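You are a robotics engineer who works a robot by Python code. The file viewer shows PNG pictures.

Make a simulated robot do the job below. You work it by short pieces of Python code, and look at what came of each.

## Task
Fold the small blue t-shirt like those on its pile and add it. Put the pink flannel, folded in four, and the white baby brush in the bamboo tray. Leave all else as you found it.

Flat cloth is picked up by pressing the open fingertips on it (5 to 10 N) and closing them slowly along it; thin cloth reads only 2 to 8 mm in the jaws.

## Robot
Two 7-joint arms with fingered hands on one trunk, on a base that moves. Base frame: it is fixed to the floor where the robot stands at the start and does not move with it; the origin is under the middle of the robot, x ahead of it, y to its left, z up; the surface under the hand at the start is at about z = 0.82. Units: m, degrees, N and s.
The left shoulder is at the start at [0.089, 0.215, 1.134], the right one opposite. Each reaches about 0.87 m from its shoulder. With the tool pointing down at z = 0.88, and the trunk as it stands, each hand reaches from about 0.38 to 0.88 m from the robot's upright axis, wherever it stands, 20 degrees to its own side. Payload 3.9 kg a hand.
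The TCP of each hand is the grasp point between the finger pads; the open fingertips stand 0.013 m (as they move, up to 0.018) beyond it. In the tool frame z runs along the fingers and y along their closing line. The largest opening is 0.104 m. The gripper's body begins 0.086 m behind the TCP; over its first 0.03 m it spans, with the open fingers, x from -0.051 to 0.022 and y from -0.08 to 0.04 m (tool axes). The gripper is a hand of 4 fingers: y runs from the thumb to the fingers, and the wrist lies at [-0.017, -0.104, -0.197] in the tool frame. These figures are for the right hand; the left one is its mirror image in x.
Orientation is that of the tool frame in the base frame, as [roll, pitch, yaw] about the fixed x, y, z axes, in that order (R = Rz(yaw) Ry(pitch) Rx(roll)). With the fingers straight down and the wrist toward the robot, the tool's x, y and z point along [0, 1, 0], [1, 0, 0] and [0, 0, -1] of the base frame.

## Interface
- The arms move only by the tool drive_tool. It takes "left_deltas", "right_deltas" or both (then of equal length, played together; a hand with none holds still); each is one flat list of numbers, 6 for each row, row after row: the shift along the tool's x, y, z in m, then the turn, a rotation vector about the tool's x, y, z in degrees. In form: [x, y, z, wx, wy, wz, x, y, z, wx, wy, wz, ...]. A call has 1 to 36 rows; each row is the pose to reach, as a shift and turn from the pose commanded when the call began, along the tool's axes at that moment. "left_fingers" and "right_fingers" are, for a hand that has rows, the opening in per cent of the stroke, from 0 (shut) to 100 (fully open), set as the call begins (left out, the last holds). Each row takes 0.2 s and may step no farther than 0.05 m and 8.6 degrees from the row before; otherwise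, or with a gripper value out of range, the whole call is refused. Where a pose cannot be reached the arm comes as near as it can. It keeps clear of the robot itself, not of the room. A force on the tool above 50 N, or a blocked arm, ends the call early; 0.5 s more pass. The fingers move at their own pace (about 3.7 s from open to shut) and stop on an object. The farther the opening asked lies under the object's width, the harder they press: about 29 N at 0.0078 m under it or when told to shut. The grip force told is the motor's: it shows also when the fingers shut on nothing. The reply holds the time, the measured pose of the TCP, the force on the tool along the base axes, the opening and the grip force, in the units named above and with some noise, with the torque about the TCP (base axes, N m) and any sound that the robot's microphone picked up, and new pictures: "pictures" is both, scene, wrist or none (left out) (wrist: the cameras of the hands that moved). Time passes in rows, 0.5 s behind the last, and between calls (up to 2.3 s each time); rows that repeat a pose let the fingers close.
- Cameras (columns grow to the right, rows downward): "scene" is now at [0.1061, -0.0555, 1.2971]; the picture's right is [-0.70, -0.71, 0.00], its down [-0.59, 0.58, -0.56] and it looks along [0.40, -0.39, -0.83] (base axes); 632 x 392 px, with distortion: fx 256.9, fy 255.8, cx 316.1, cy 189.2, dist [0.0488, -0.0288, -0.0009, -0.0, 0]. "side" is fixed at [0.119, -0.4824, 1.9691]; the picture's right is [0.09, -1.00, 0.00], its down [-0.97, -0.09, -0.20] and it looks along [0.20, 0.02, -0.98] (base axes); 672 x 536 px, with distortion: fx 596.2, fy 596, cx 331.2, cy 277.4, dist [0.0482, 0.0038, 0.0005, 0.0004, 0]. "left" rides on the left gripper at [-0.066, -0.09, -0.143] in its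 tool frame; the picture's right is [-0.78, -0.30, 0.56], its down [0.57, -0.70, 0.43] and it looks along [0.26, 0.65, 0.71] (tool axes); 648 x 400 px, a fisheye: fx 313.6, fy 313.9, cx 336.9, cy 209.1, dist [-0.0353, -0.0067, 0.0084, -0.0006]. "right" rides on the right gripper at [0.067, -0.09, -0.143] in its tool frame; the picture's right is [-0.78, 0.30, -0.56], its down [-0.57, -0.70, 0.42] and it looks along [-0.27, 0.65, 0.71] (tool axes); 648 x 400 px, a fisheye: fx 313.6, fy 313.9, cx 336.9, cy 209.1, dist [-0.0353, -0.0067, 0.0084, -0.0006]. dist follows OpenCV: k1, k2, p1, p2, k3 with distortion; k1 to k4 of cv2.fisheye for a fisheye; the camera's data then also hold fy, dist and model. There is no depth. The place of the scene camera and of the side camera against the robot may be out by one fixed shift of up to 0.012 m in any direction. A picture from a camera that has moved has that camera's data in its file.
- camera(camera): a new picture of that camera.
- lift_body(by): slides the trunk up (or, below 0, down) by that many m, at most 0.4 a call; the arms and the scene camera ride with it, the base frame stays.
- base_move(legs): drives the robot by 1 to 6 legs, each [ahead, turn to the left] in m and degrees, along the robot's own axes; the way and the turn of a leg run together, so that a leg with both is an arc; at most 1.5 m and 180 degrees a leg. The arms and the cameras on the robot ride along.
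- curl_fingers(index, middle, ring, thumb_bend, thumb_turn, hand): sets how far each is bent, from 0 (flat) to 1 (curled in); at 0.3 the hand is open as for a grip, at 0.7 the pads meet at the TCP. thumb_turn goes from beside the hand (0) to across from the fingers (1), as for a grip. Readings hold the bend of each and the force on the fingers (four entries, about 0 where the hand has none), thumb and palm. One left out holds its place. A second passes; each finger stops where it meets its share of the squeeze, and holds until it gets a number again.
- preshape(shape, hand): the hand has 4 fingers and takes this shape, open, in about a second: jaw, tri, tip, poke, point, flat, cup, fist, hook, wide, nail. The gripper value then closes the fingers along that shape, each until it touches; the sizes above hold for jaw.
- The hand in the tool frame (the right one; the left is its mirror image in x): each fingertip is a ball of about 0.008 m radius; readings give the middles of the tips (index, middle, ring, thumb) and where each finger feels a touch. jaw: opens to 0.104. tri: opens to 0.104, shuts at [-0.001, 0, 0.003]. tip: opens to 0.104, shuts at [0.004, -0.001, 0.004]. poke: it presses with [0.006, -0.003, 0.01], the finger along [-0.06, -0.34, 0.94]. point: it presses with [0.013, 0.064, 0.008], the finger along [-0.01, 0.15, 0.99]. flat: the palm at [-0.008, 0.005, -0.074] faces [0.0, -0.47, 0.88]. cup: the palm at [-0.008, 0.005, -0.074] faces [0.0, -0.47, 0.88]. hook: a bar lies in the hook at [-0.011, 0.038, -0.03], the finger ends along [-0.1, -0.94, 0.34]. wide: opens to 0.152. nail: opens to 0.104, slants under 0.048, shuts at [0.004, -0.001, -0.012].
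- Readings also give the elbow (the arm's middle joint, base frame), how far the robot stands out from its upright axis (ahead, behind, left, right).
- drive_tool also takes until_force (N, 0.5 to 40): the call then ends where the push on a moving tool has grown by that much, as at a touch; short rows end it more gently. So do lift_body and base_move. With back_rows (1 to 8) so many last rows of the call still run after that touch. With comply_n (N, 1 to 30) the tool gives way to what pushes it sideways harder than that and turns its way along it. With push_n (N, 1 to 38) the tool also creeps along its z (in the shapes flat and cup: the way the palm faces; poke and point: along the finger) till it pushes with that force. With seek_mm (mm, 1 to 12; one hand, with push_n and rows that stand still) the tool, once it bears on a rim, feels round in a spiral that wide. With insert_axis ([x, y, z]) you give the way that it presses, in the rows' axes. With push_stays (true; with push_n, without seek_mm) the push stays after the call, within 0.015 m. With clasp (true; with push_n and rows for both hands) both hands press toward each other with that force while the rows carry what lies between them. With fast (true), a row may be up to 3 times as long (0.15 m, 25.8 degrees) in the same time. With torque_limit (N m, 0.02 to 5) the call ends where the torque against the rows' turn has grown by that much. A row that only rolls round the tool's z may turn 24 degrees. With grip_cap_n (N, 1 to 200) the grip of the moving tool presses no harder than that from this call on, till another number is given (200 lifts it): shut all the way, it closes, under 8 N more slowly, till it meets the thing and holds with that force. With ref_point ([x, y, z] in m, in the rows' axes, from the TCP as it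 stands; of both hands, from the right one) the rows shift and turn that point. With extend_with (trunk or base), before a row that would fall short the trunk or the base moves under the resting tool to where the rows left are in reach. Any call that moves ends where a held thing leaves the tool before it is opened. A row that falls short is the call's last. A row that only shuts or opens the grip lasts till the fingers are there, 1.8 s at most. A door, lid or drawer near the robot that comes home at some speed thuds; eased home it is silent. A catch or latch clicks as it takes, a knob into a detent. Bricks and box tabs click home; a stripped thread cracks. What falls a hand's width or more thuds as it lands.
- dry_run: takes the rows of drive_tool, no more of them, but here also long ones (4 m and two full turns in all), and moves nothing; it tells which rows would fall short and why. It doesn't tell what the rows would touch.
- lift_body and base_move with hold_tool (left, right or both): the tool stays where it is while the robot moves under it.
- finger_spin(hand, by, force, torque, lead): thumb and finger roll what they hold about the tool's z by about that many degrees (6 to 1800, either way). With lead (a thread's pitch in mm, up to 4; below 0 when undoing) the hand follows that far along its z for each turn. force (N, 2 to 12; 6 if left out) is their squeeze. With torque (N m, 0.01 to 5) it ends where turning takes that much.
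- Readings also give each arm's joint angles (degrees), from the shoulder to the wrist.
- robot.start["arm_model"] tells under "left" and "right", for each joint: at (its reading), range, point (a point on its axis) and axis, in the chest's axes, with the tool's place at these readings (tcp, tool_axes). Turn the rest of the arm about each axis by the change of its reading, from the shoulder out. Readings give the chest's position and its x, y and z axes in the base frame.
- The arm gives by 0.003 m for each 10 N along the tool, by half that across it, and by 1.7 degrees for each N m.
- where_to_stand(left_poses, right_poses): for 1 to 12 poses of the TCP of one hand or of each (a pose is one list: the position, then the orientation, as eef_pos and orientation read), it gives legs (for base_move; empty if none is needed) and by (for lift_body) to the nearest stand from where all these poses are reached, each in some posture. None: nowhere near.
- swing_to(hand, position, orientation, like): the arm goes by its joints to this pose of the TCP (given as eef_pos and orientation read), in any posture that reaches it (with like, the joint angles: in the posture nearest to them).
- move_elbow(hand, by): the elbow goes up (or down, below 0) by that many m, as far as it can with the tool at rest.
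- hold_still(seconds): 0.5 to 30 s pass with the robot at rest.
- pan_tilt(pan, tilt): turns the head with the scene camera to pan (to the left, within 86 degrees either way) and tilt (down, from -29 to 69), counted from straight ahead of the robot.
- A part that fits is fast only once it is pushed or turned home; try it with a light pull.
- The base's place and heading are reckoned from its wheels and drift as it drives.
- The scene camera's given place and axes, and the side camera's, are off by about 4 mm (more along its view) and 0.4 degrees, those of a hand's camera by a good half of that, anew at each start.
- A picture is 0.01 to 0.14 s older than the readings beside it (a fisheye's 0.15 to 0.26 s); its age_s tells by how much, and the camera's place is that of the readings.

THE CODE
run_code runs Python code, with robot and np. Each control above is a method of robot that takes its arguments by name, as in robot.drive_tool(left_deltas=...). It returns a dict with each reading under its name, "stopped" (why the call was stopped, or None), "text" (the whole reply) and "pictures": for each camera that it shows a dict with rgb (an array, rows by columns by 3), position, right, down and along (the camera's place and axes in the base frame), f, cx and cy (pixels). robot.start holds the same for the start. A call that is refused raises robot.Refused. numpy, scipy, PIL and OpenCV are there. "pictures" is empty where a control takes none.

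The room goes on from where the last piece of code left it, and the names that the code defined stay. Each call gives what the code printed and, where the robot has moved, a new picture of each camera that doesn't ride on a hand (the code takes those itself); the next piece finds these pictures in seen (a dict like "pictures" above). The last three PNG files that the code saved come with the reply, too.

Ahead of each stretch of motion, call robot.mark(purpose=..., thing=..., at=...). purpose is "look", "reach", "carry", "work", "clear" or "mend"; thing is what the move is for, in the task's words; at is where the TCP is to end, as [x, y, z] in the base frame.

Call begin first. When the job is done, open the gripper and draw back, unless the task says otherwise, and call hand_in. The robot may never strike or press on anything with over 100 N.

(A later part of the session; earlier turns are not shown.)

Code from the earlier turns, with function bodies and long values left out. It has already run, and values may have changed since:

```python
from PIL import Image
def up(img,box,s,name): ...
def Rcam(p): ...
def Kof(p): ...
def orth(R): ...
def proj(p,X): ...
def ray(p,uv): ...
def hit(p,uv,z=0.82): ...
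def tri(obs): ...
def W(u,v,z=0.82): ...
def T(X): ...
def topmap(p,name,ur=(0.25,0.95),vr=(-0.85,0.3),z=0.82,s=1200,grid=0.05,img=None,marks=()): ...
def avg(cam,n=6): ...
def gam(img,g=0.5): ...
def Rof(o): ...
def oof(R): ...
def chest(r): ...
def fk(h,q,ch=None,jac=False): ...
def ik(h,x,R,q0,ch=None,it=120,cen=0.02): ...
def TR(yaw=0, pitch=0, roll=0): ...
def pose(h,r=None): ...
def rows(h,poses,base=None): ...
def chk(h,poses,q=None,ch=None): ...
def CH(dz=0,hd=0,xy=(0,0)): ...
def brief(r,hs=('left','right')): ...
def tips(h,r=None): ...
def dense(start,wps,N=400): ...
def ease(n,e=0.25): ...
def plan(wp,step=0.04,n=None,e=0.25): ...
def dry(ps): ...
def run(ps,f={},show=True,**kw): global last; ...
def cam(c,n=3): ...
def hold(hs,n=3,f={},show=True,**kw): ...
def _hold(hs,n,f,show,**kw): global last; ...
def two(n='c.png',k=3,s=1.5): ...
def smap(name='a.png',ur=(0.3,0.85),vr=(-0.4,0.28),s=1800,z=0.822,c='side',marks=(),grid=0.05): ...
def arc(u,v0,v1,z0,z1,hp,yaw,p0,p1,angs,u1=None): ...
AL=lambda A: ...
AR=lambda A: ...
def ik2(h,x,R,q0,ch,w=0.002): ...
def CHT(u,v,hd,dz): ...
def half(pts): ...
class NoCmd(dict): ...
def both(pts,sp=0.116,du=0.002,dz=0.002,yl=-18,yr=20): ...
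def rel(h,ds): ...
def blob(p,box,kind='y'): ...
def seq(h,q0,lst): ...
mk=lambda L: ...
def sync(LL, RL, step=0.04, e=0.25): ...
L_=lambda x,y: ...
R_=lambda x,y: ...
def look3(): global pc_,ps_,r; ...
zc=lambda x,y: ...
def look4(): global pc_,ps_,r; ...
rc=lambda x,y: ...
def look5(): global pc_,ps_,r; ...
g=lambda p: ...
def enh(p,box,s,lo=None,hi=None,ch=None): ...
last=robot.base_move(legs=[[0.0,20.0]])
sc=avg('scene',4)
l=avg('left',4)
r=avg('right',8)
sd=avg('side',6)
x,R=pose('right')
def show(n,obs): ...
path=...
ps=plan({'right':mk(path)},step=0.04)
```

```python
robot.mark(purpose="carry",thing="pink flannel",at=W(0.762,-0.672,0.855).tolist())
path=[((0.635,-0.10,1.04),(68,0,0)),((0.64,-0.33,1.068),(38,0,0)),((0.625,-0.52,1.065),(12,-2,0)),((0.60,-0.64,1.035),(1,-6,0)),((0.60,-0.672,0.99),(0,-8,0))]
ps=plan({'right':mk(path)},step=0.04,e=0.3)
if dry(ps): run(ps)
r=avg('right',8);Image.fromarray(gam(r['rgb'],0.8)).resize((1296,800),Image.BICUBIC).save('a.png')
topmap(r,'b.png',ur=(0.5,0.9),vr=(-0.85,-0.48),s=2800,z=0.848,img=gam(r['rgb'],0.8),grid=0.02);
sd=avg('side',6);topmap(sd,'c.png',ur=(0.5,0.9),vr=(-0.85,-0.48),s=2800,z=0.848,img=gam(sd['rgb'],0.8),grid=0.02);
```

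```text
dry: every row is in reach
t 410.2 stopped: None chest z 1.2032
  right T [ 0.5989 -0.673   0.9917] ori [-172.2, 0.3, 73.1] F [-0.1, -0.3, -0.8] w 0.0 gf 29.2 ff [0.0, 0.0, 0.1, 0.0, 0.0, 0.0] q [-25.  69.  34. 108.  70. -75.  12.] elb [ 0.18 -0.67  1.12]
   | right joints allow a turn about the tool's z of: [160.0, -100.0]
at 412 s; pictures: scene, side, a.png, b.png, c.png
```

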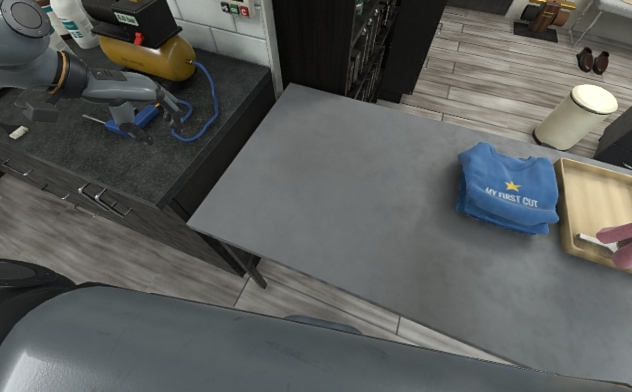

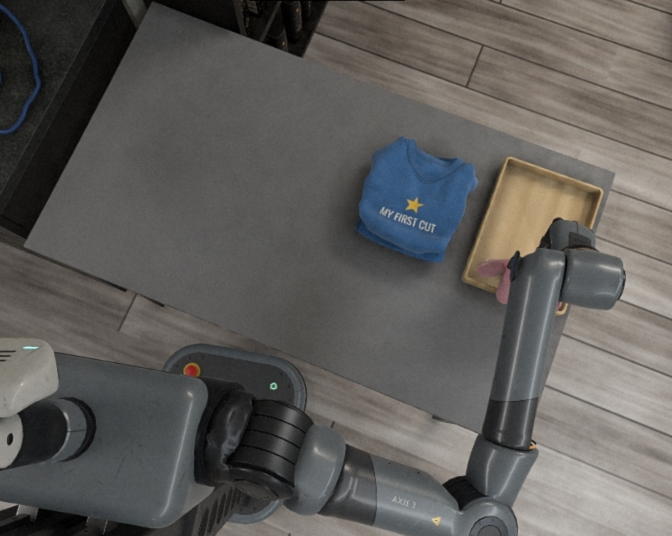

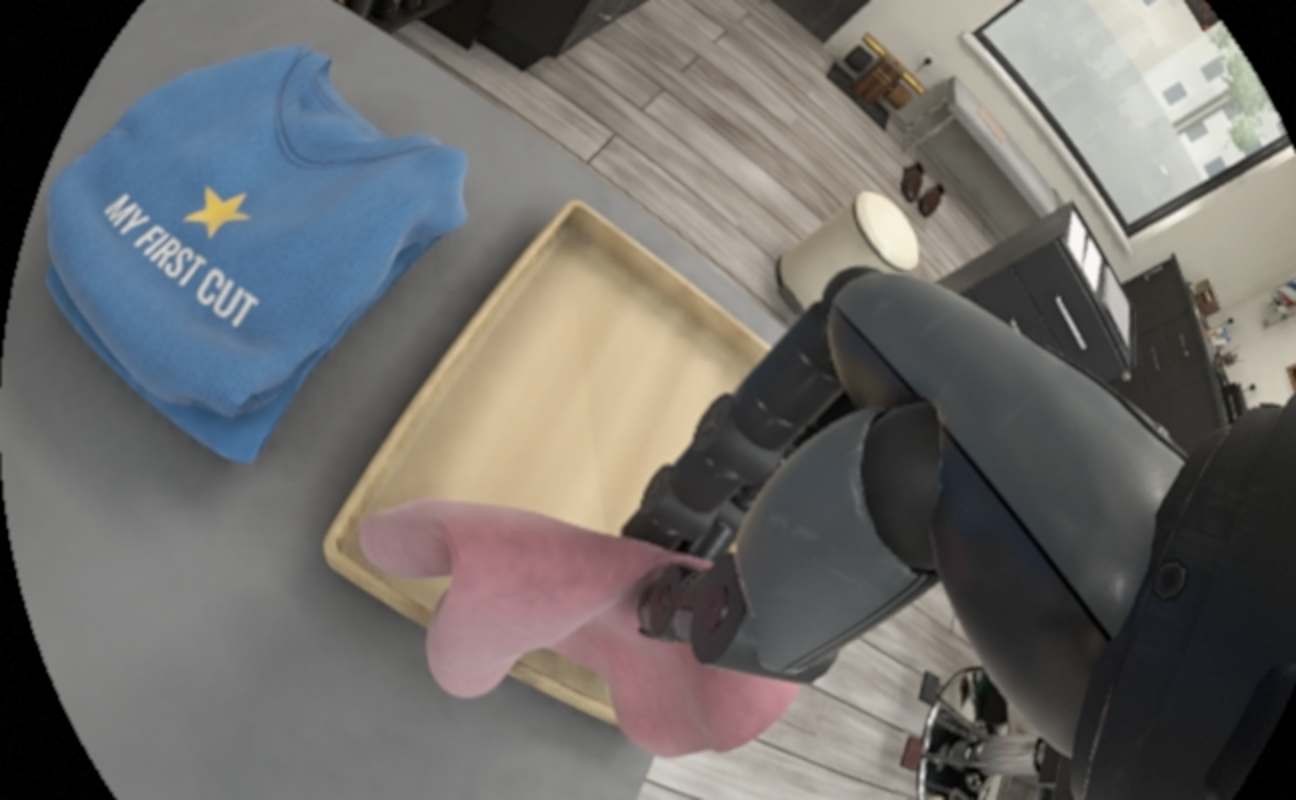

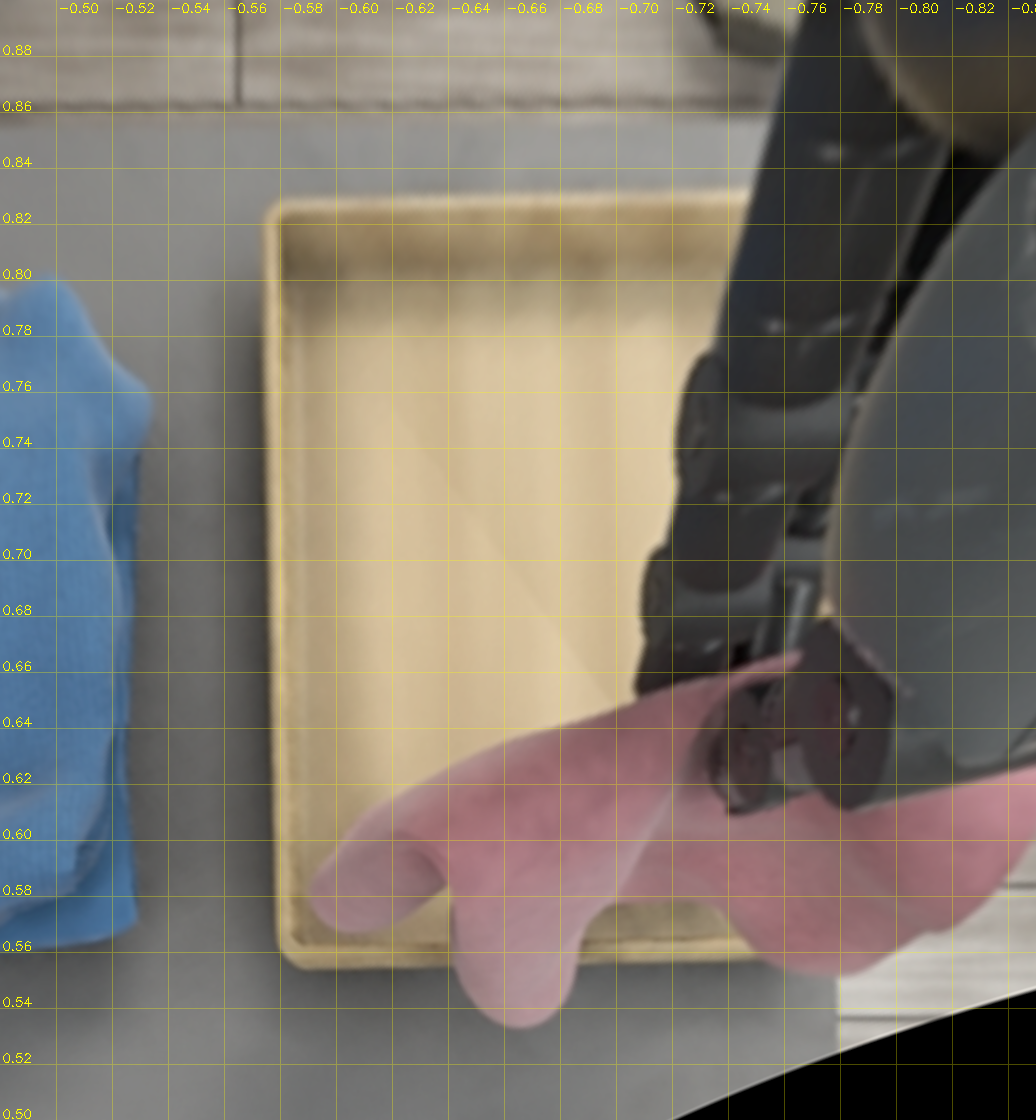

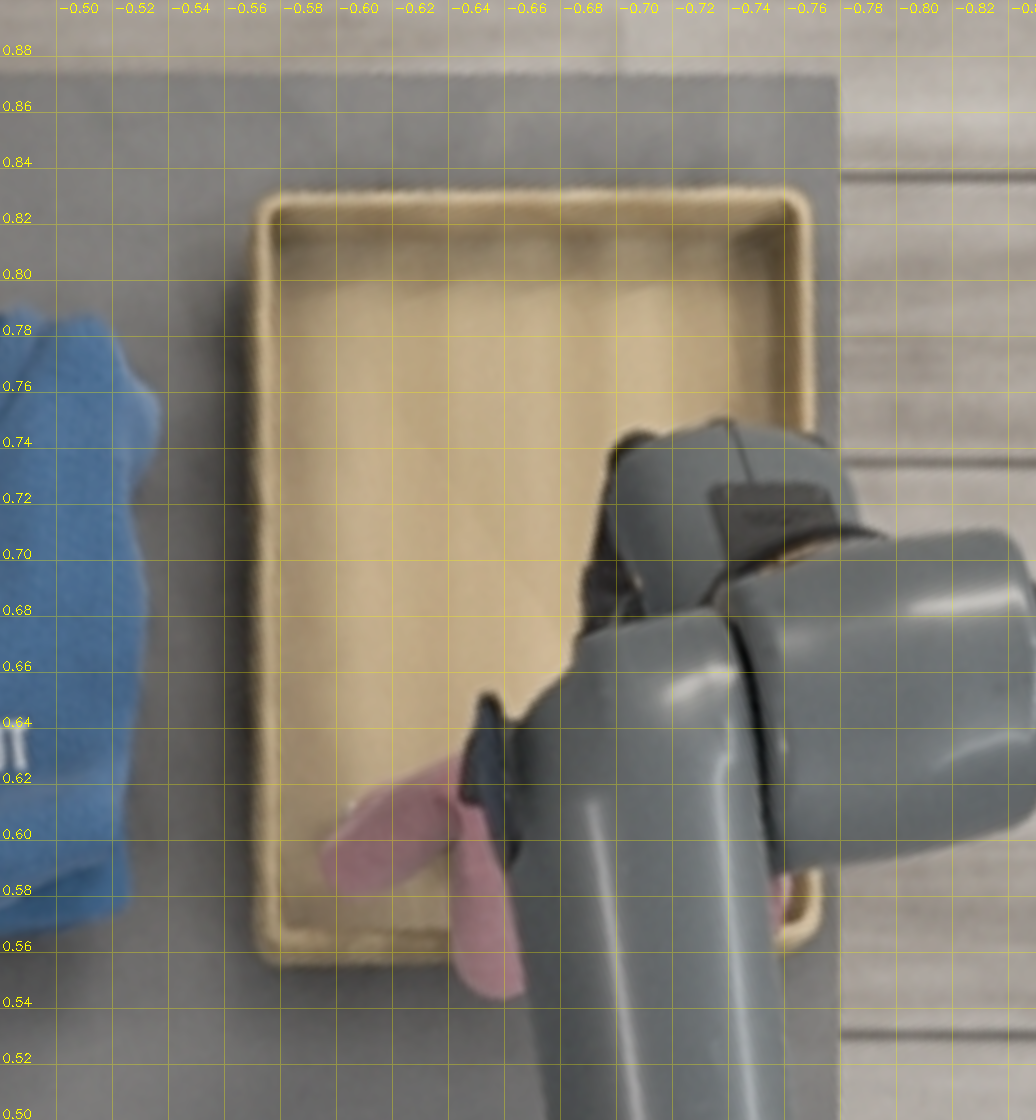

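```python
ps=plan({'right':mk([((0.635,-0.679,0.968),(0,-9,0)),((0.67,-0.679,0.941),(0,-10,0)),((0.705,-0.679,0.92),(0,-11,0)),((0.728,-0.679,0.903),(0,-12,0))])},step=0.016,e=0.2)
if dry(ps): run(ps)
r=avg('right',8);Image.fromarray(gam(r['rgb'],0.8)).resize((1296,800),Image.BICUBIC).save('a.png')
sc=avg('scene',8);enh(sc,(540,150,632,275),9).save('b.png')
sd=avg('side',6);topmap(sd,'c.png',ur=(0.52,0.86),vr=(-0.82,-0.53),s=3200,z=0.83,img=gam(sd['rgb'],0.8),grid=0.02);
```

```text
dry: every row is in reach
t 415.1 stopped: None chest z 1.2032
  right T [ 0.7275 -0.6782  0.9027] ori [-167.9, -0.1, 73.4] F [0.2, 0.3, -0.5] w 0.0 gf 28.8 ff [0.0, 0.0, 0.0, 0.0, 0.0, 0.0] q [ 18.  68.  -8.  71.  67. -68.   3.] elb [ 0.32 -0.62  1.11]
   | right joints allow a turn about the tool's z of: [110.0, -40.0]
at 415 s; pictures: scene, side, a.png, b.png, c.png
```

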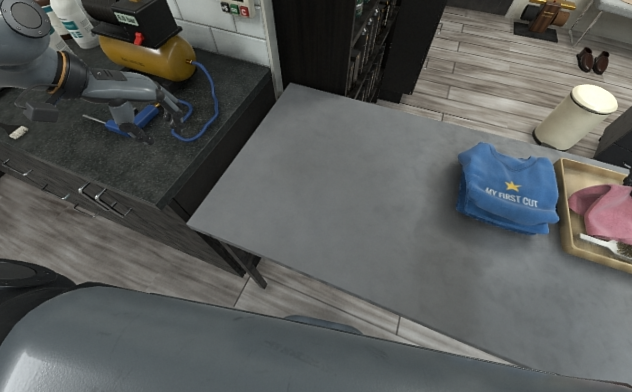

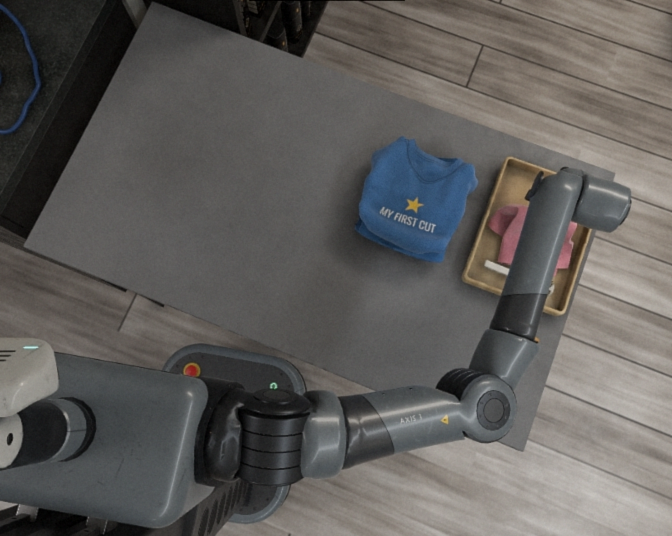

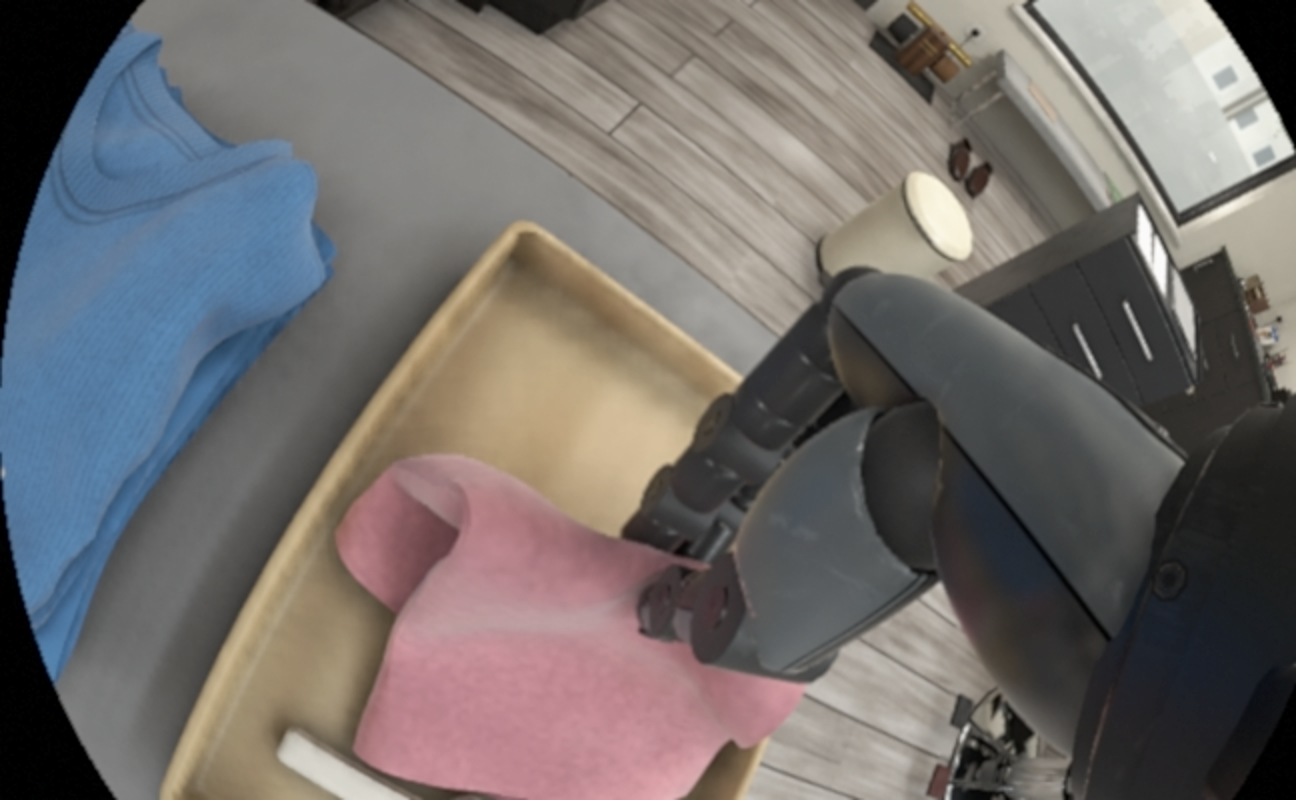

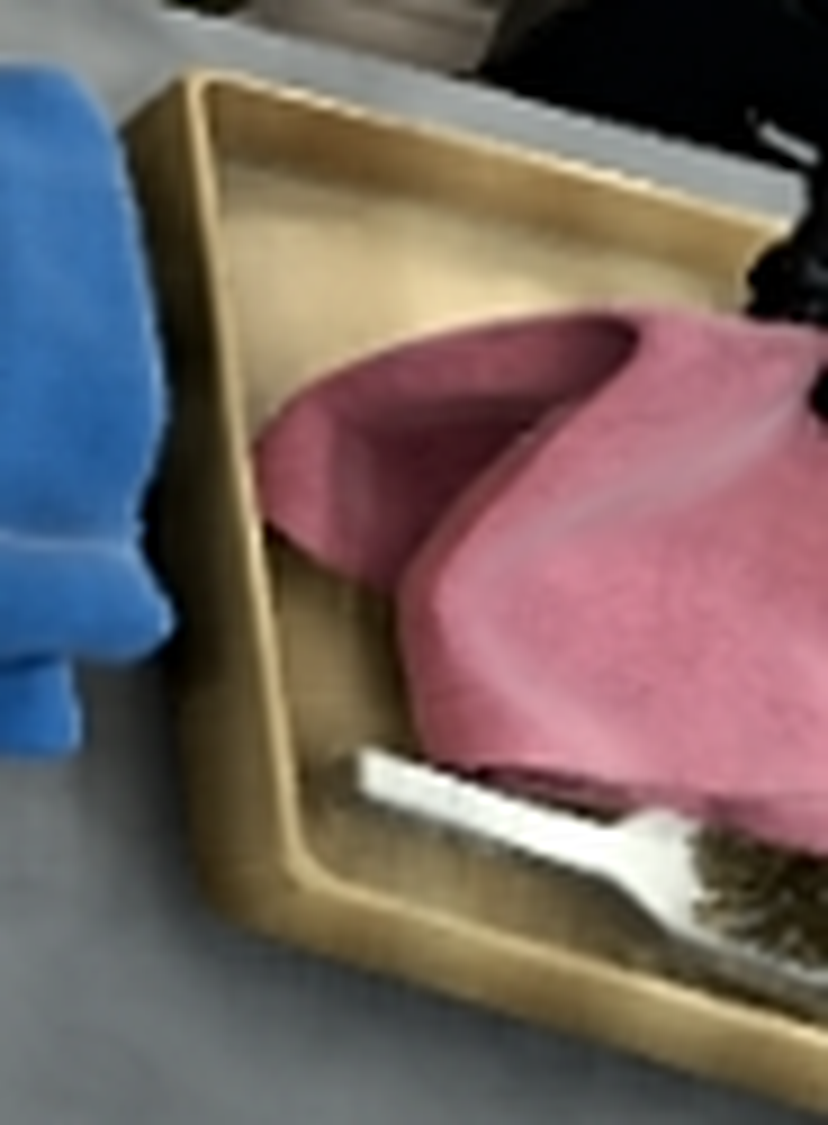

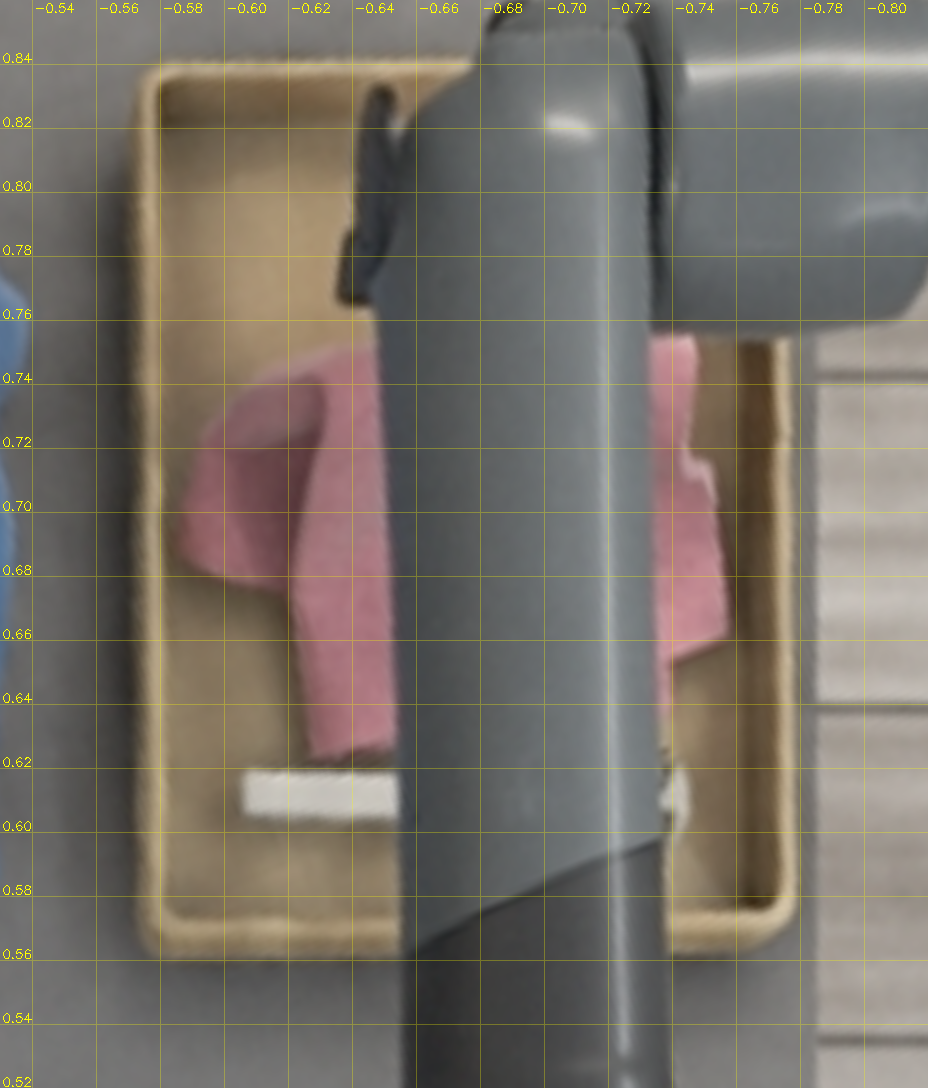

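```python
ps=plan({'right':mk([((0.758,-0.677,0.89),(0,-11,0)),((0.785,-0.674,0.874),(0,-9,0))])},step=0.014,e=0.25)
if dry(ps): run(ps)
def lk():
    global r,sc,sd
    r=avg('right',8);Image.fromarray(gam(r['rgb'],0.8)).resize((1296,800),Image.BICUBIC).save('a.png')
    sc=avg('scene',8);enh(sc,(540,150,632,275),9).save('b.png')
    sd=avg('side',6);topmap(sd,'c.png',ur=(0.52,0.86),vr=(-0.82,-0.53),s=3200,z=0.83,img=gam(sd['rgb'],0.8),grid=0.02)
lk()
```

```text
dry: every row is in reach
t 416.7 stopped: None chest z 1.203
  right T [ 0.7846 -0.6738  0.8739] ori [-170.4, -0.1, 73.6] F [-0.2, 0.0, -0.9] w 0.0 gf 29.3 ff [0.1, 0.0, 0.0, 0.1, 0.1, 0.0] q [ 35.  59. -17.  49.  63. -62.  -6.] elb [ 0.38 -0.57  1.11]
   | right joints allow a turn about the tool's z of: [80.0, -10.0]
at 417 s; pictures: scene, side, a.png, b.png, c.png
```

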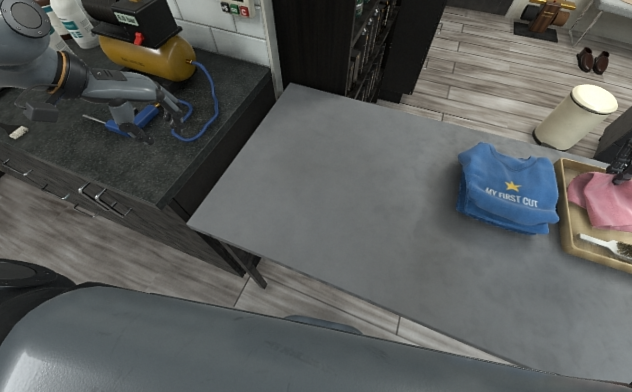

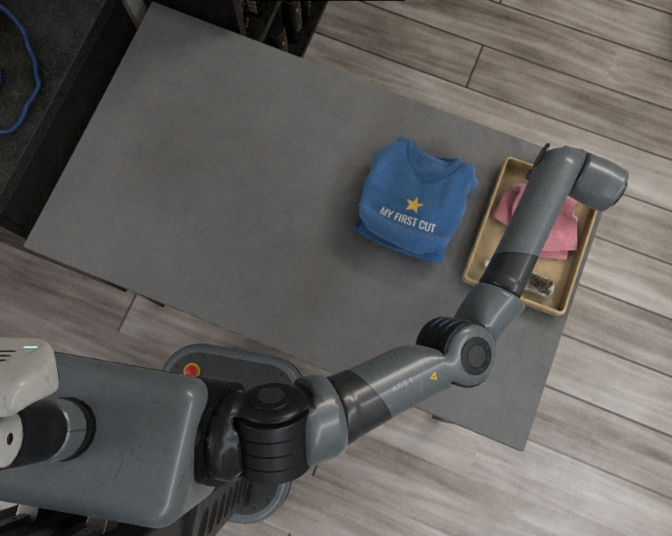

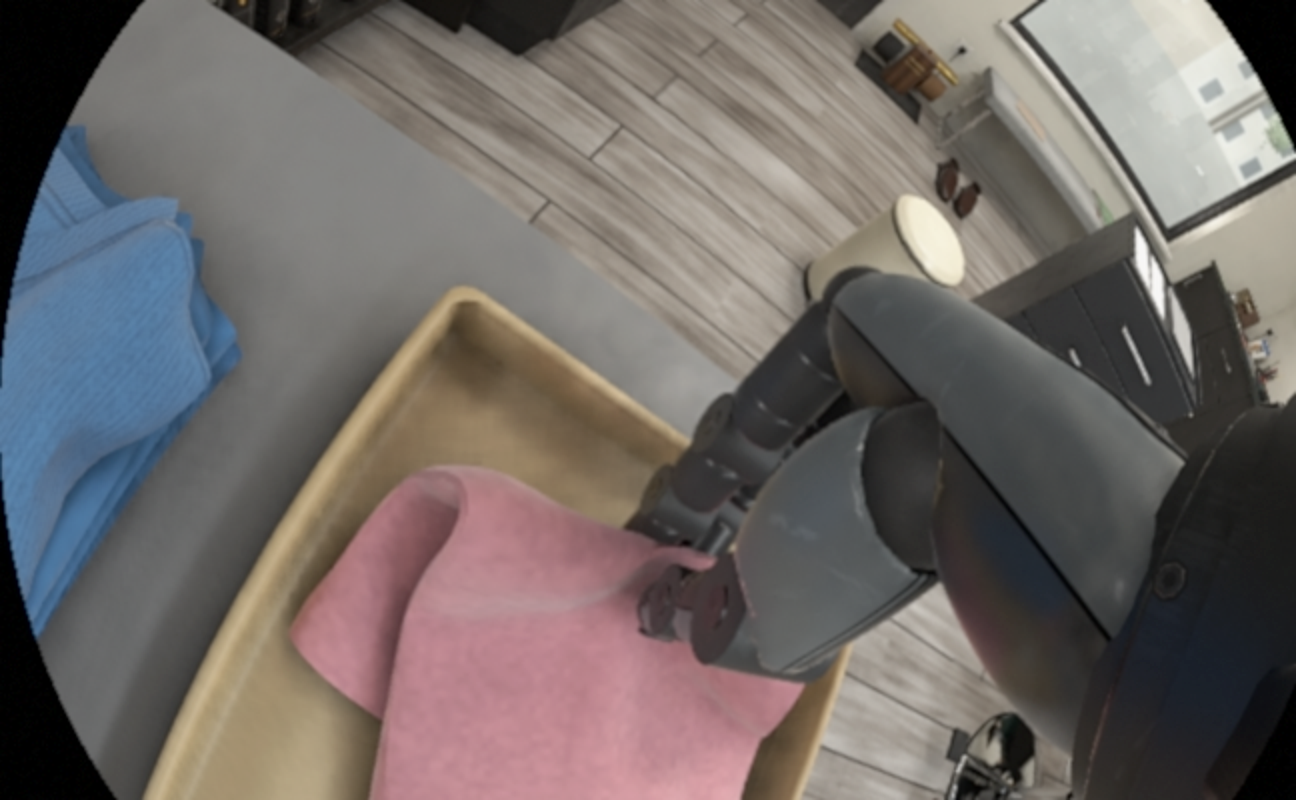

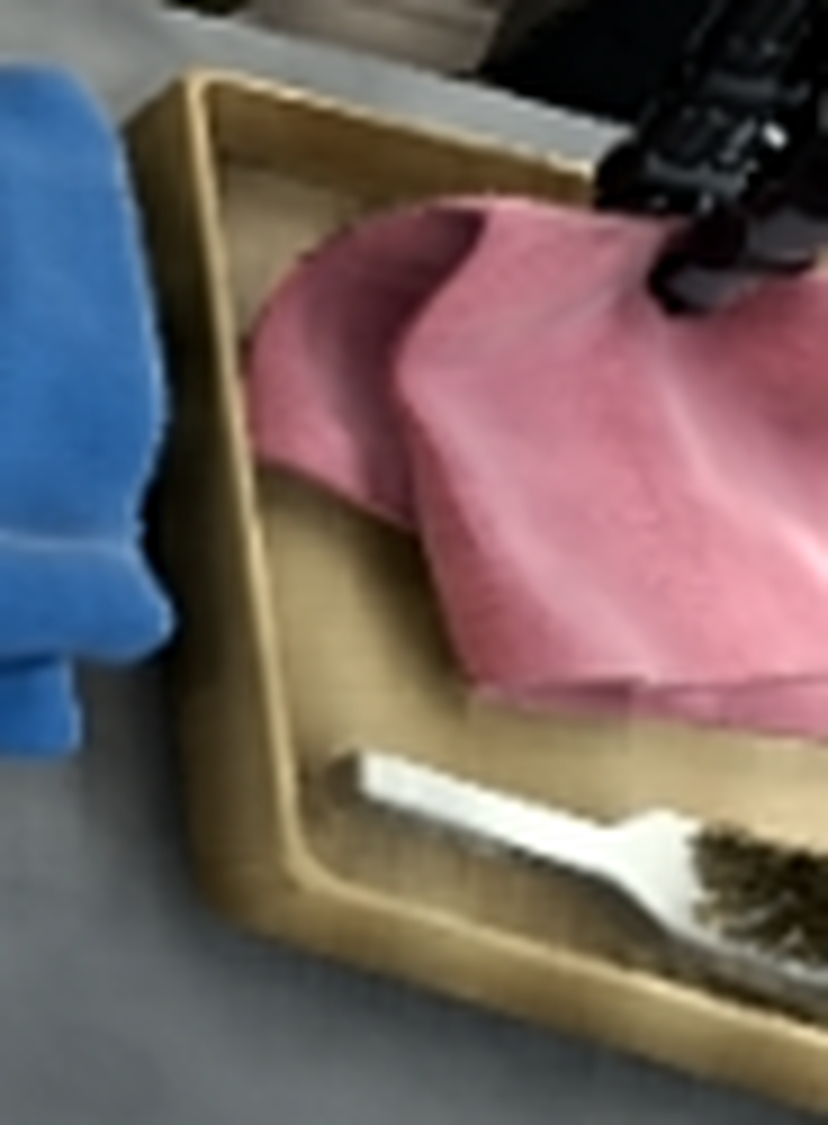

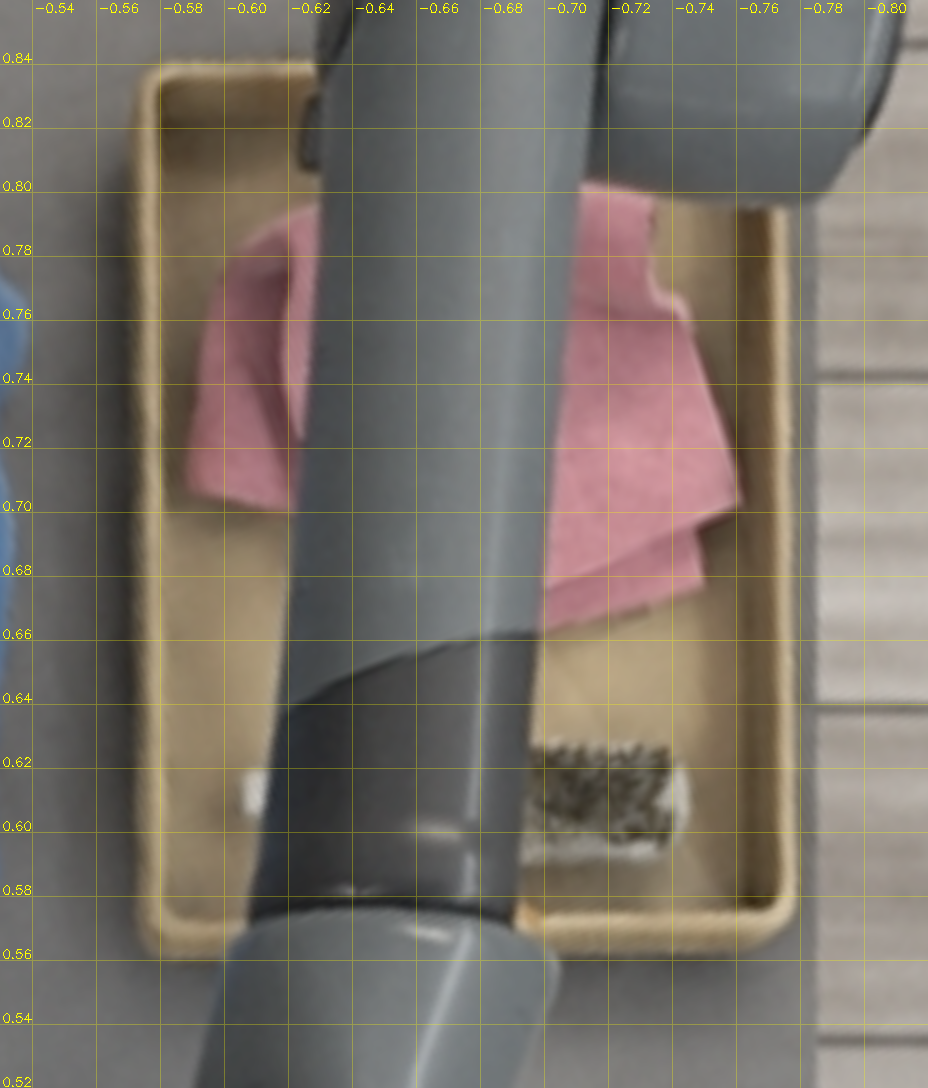

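```python
ps=plan({'right':mk([((0.78,-0.674,0.863),(0,-11,0)),((0.773,-0.674,0.853),(0,-12,0))])},step=0.008)
run(ps,until_force=6)
hold(['right'],6,{'right':34})
print(tips('right').round(3))
lk()
```

```text
t 418.1 stopped: None chest z 1.2034
  right T [ 0.7736 -0.674   0.8542] ori [-168.6, 0.2, 73.2] F [0.5, -0.3, 0.9] w 0.0 gf 28.9 ff [0.0, 0.0, 0.1, 0.1, 0.0, 0.0] q [ 34.  58. -17.  49.  63. -62.  -6.] elb [ 0.38 -0.57  1.1 ]
   | right joints allow a turn about the tool's z of: [80.0, -10.0]
t 420.4 stopped: None chest z 1.2034
  right T [ 0.7735 -0.6744  0.8537] ori [-168.5, 0.2, 73.2] F [0.0, -0.2, -0.3] w 0.0299 gf 0.9 ff [0.0, 0.1, 0.0, 0.0, 0.0, 0.1] q [ 34.  58. -17.  49.  63. -62.  -6.] elb [ 0.38 -0.57  1.1 ]
   | left_mean force: [0.81, 0.27, -0.2]
   | right_mean force: [0.15, -0.21, -0.06]
   | right joints allow a turn about the tool's z of: [80.0, -10.0]
[[ 0.795 -0.665  0.845]
 [ 0.795 -0.685  0.846]
 [ 0.791 -0.705  0.85 ]
 [ 0.753 -0.675  0.856]]
at 420 s; pictures: scene, side, a.png, b.png, c.png
```

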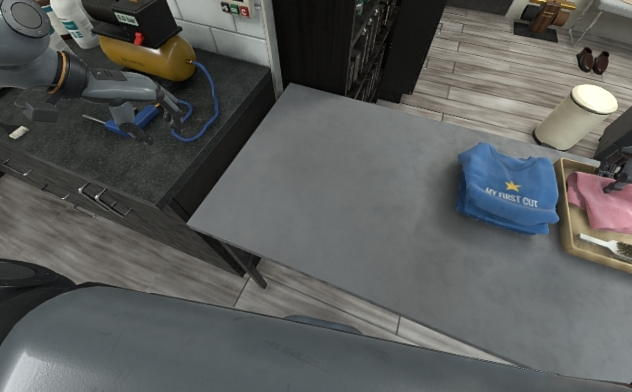

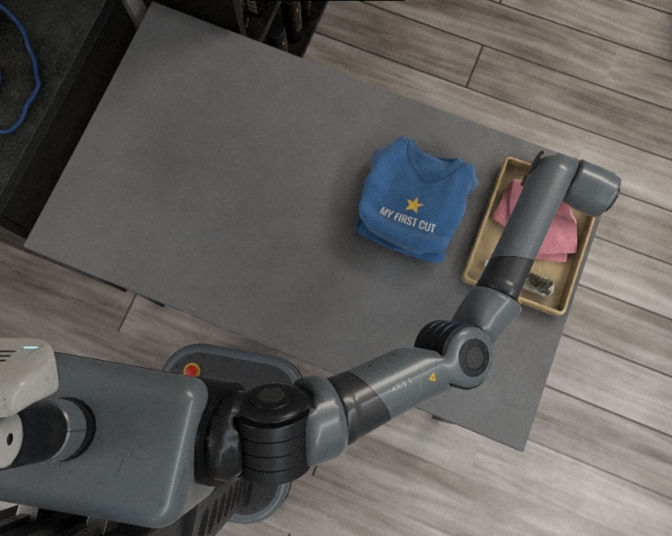

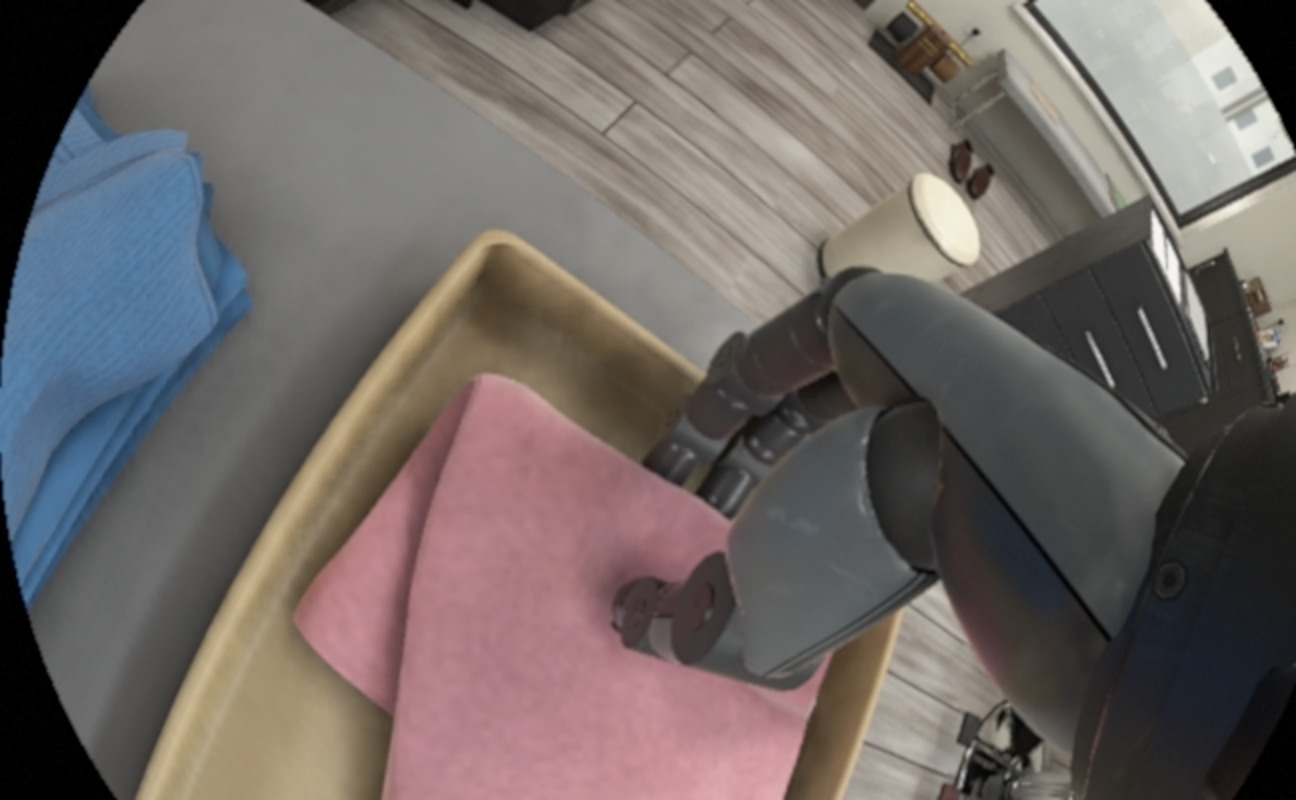

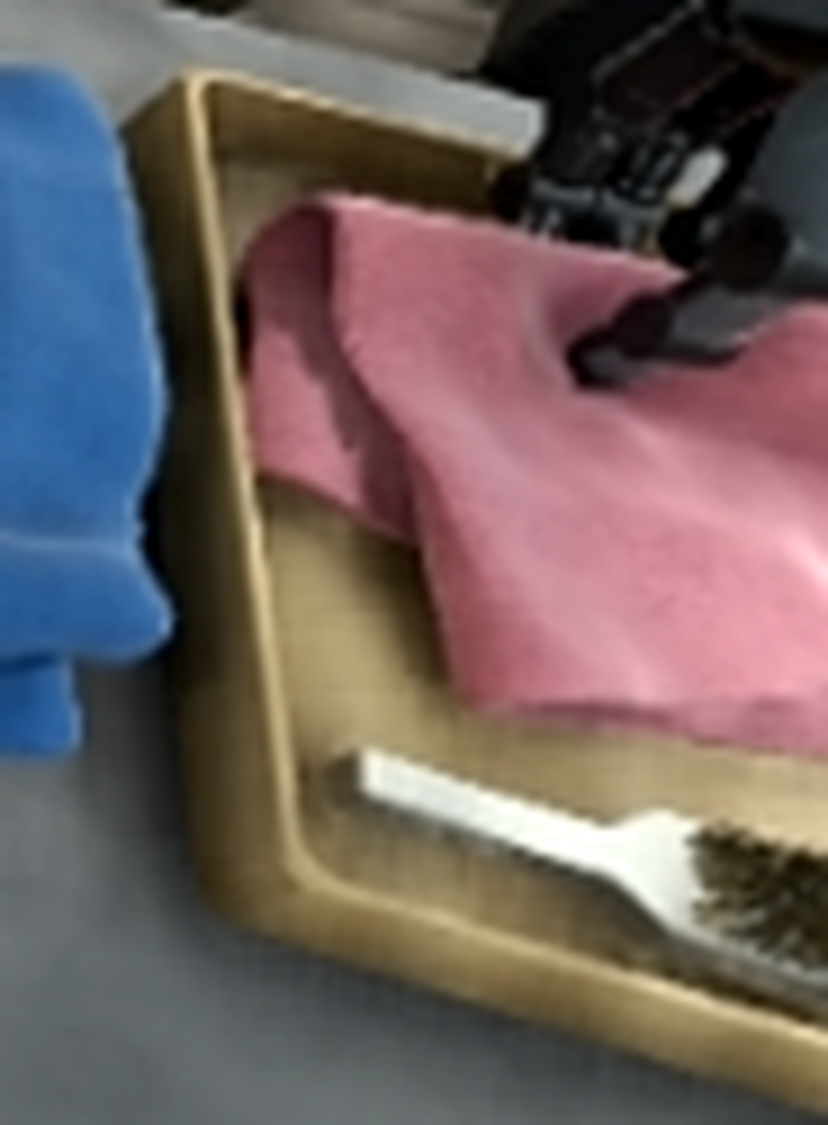

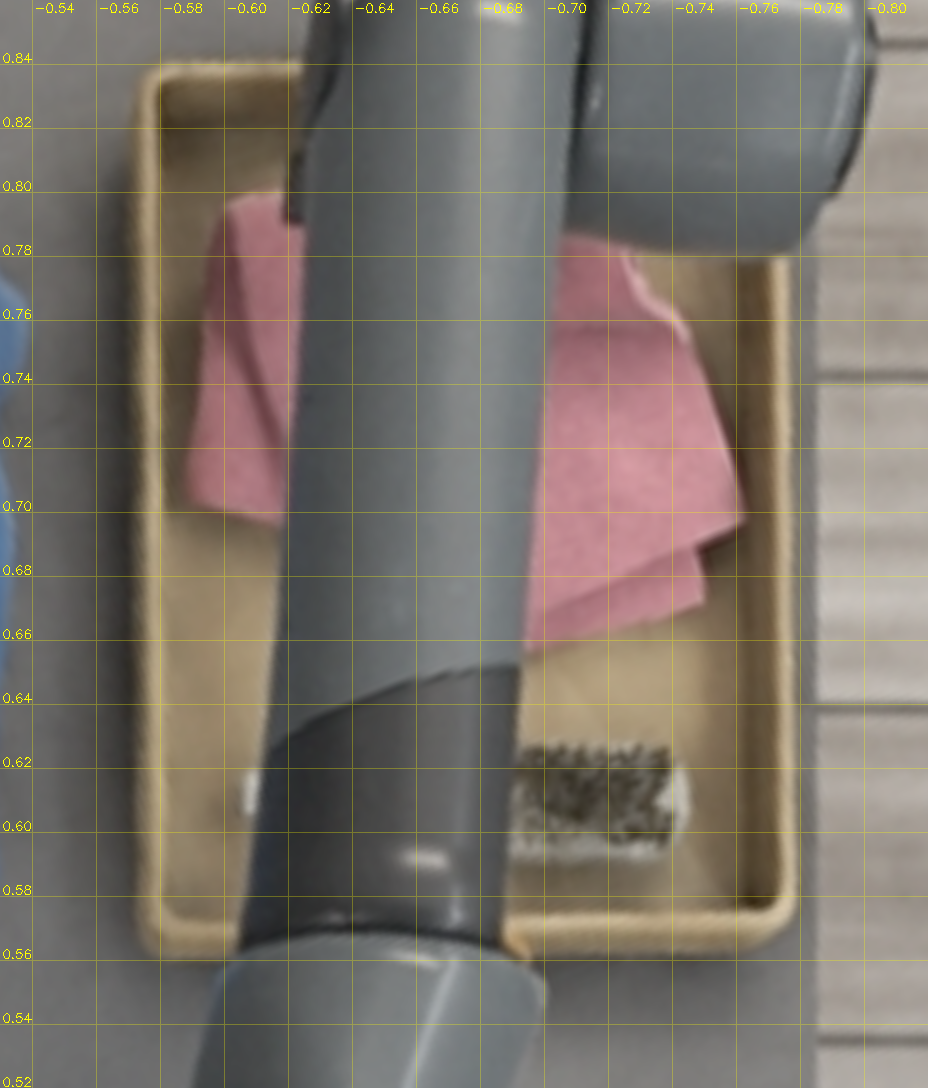

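```python
robot.mark(purpose="mend",thing="pink flannel",at=W(0.69,-0.67,0.845).tolist())
ps=plan({'right':mk([((0.777,-0.674,0.875),(0,-11,0)),((0.765,-0.68,0.915),(2,-6,0)),((0.715,-0.705,0.935),(8,4,0))])},step=0.028,e=0.25)
if dry(ps): run(ps,{'right':36})
lk()
topmap(r,'c.png',ur=(0.56,0.85),vr=(-0.80,-0.55),s=3800,z=0.831,img=g(r),grid=0.02);
```

```text
dry: every row is in reach
t 422.1 stopped: None chest z 1.2045
  right T [ 0.7148 -0.7056  0.9348] ori [176.3, -0.2, 81.1] F [0.1, 0.0, 0.3] w 0.0377 gf 0.0 ff [0.1, 0.1, 0.1, 0.0, 0.1, 0.0] q [ -1.  71.   9.  81.  76. -54. -10.] elb [ 0.26 -0.65  1.11]
   | right joints allow a turn about the tool's z of: [150.0, -50.0]
at 422 s; pictures: scene, side, a.png, b.png, c.png
```

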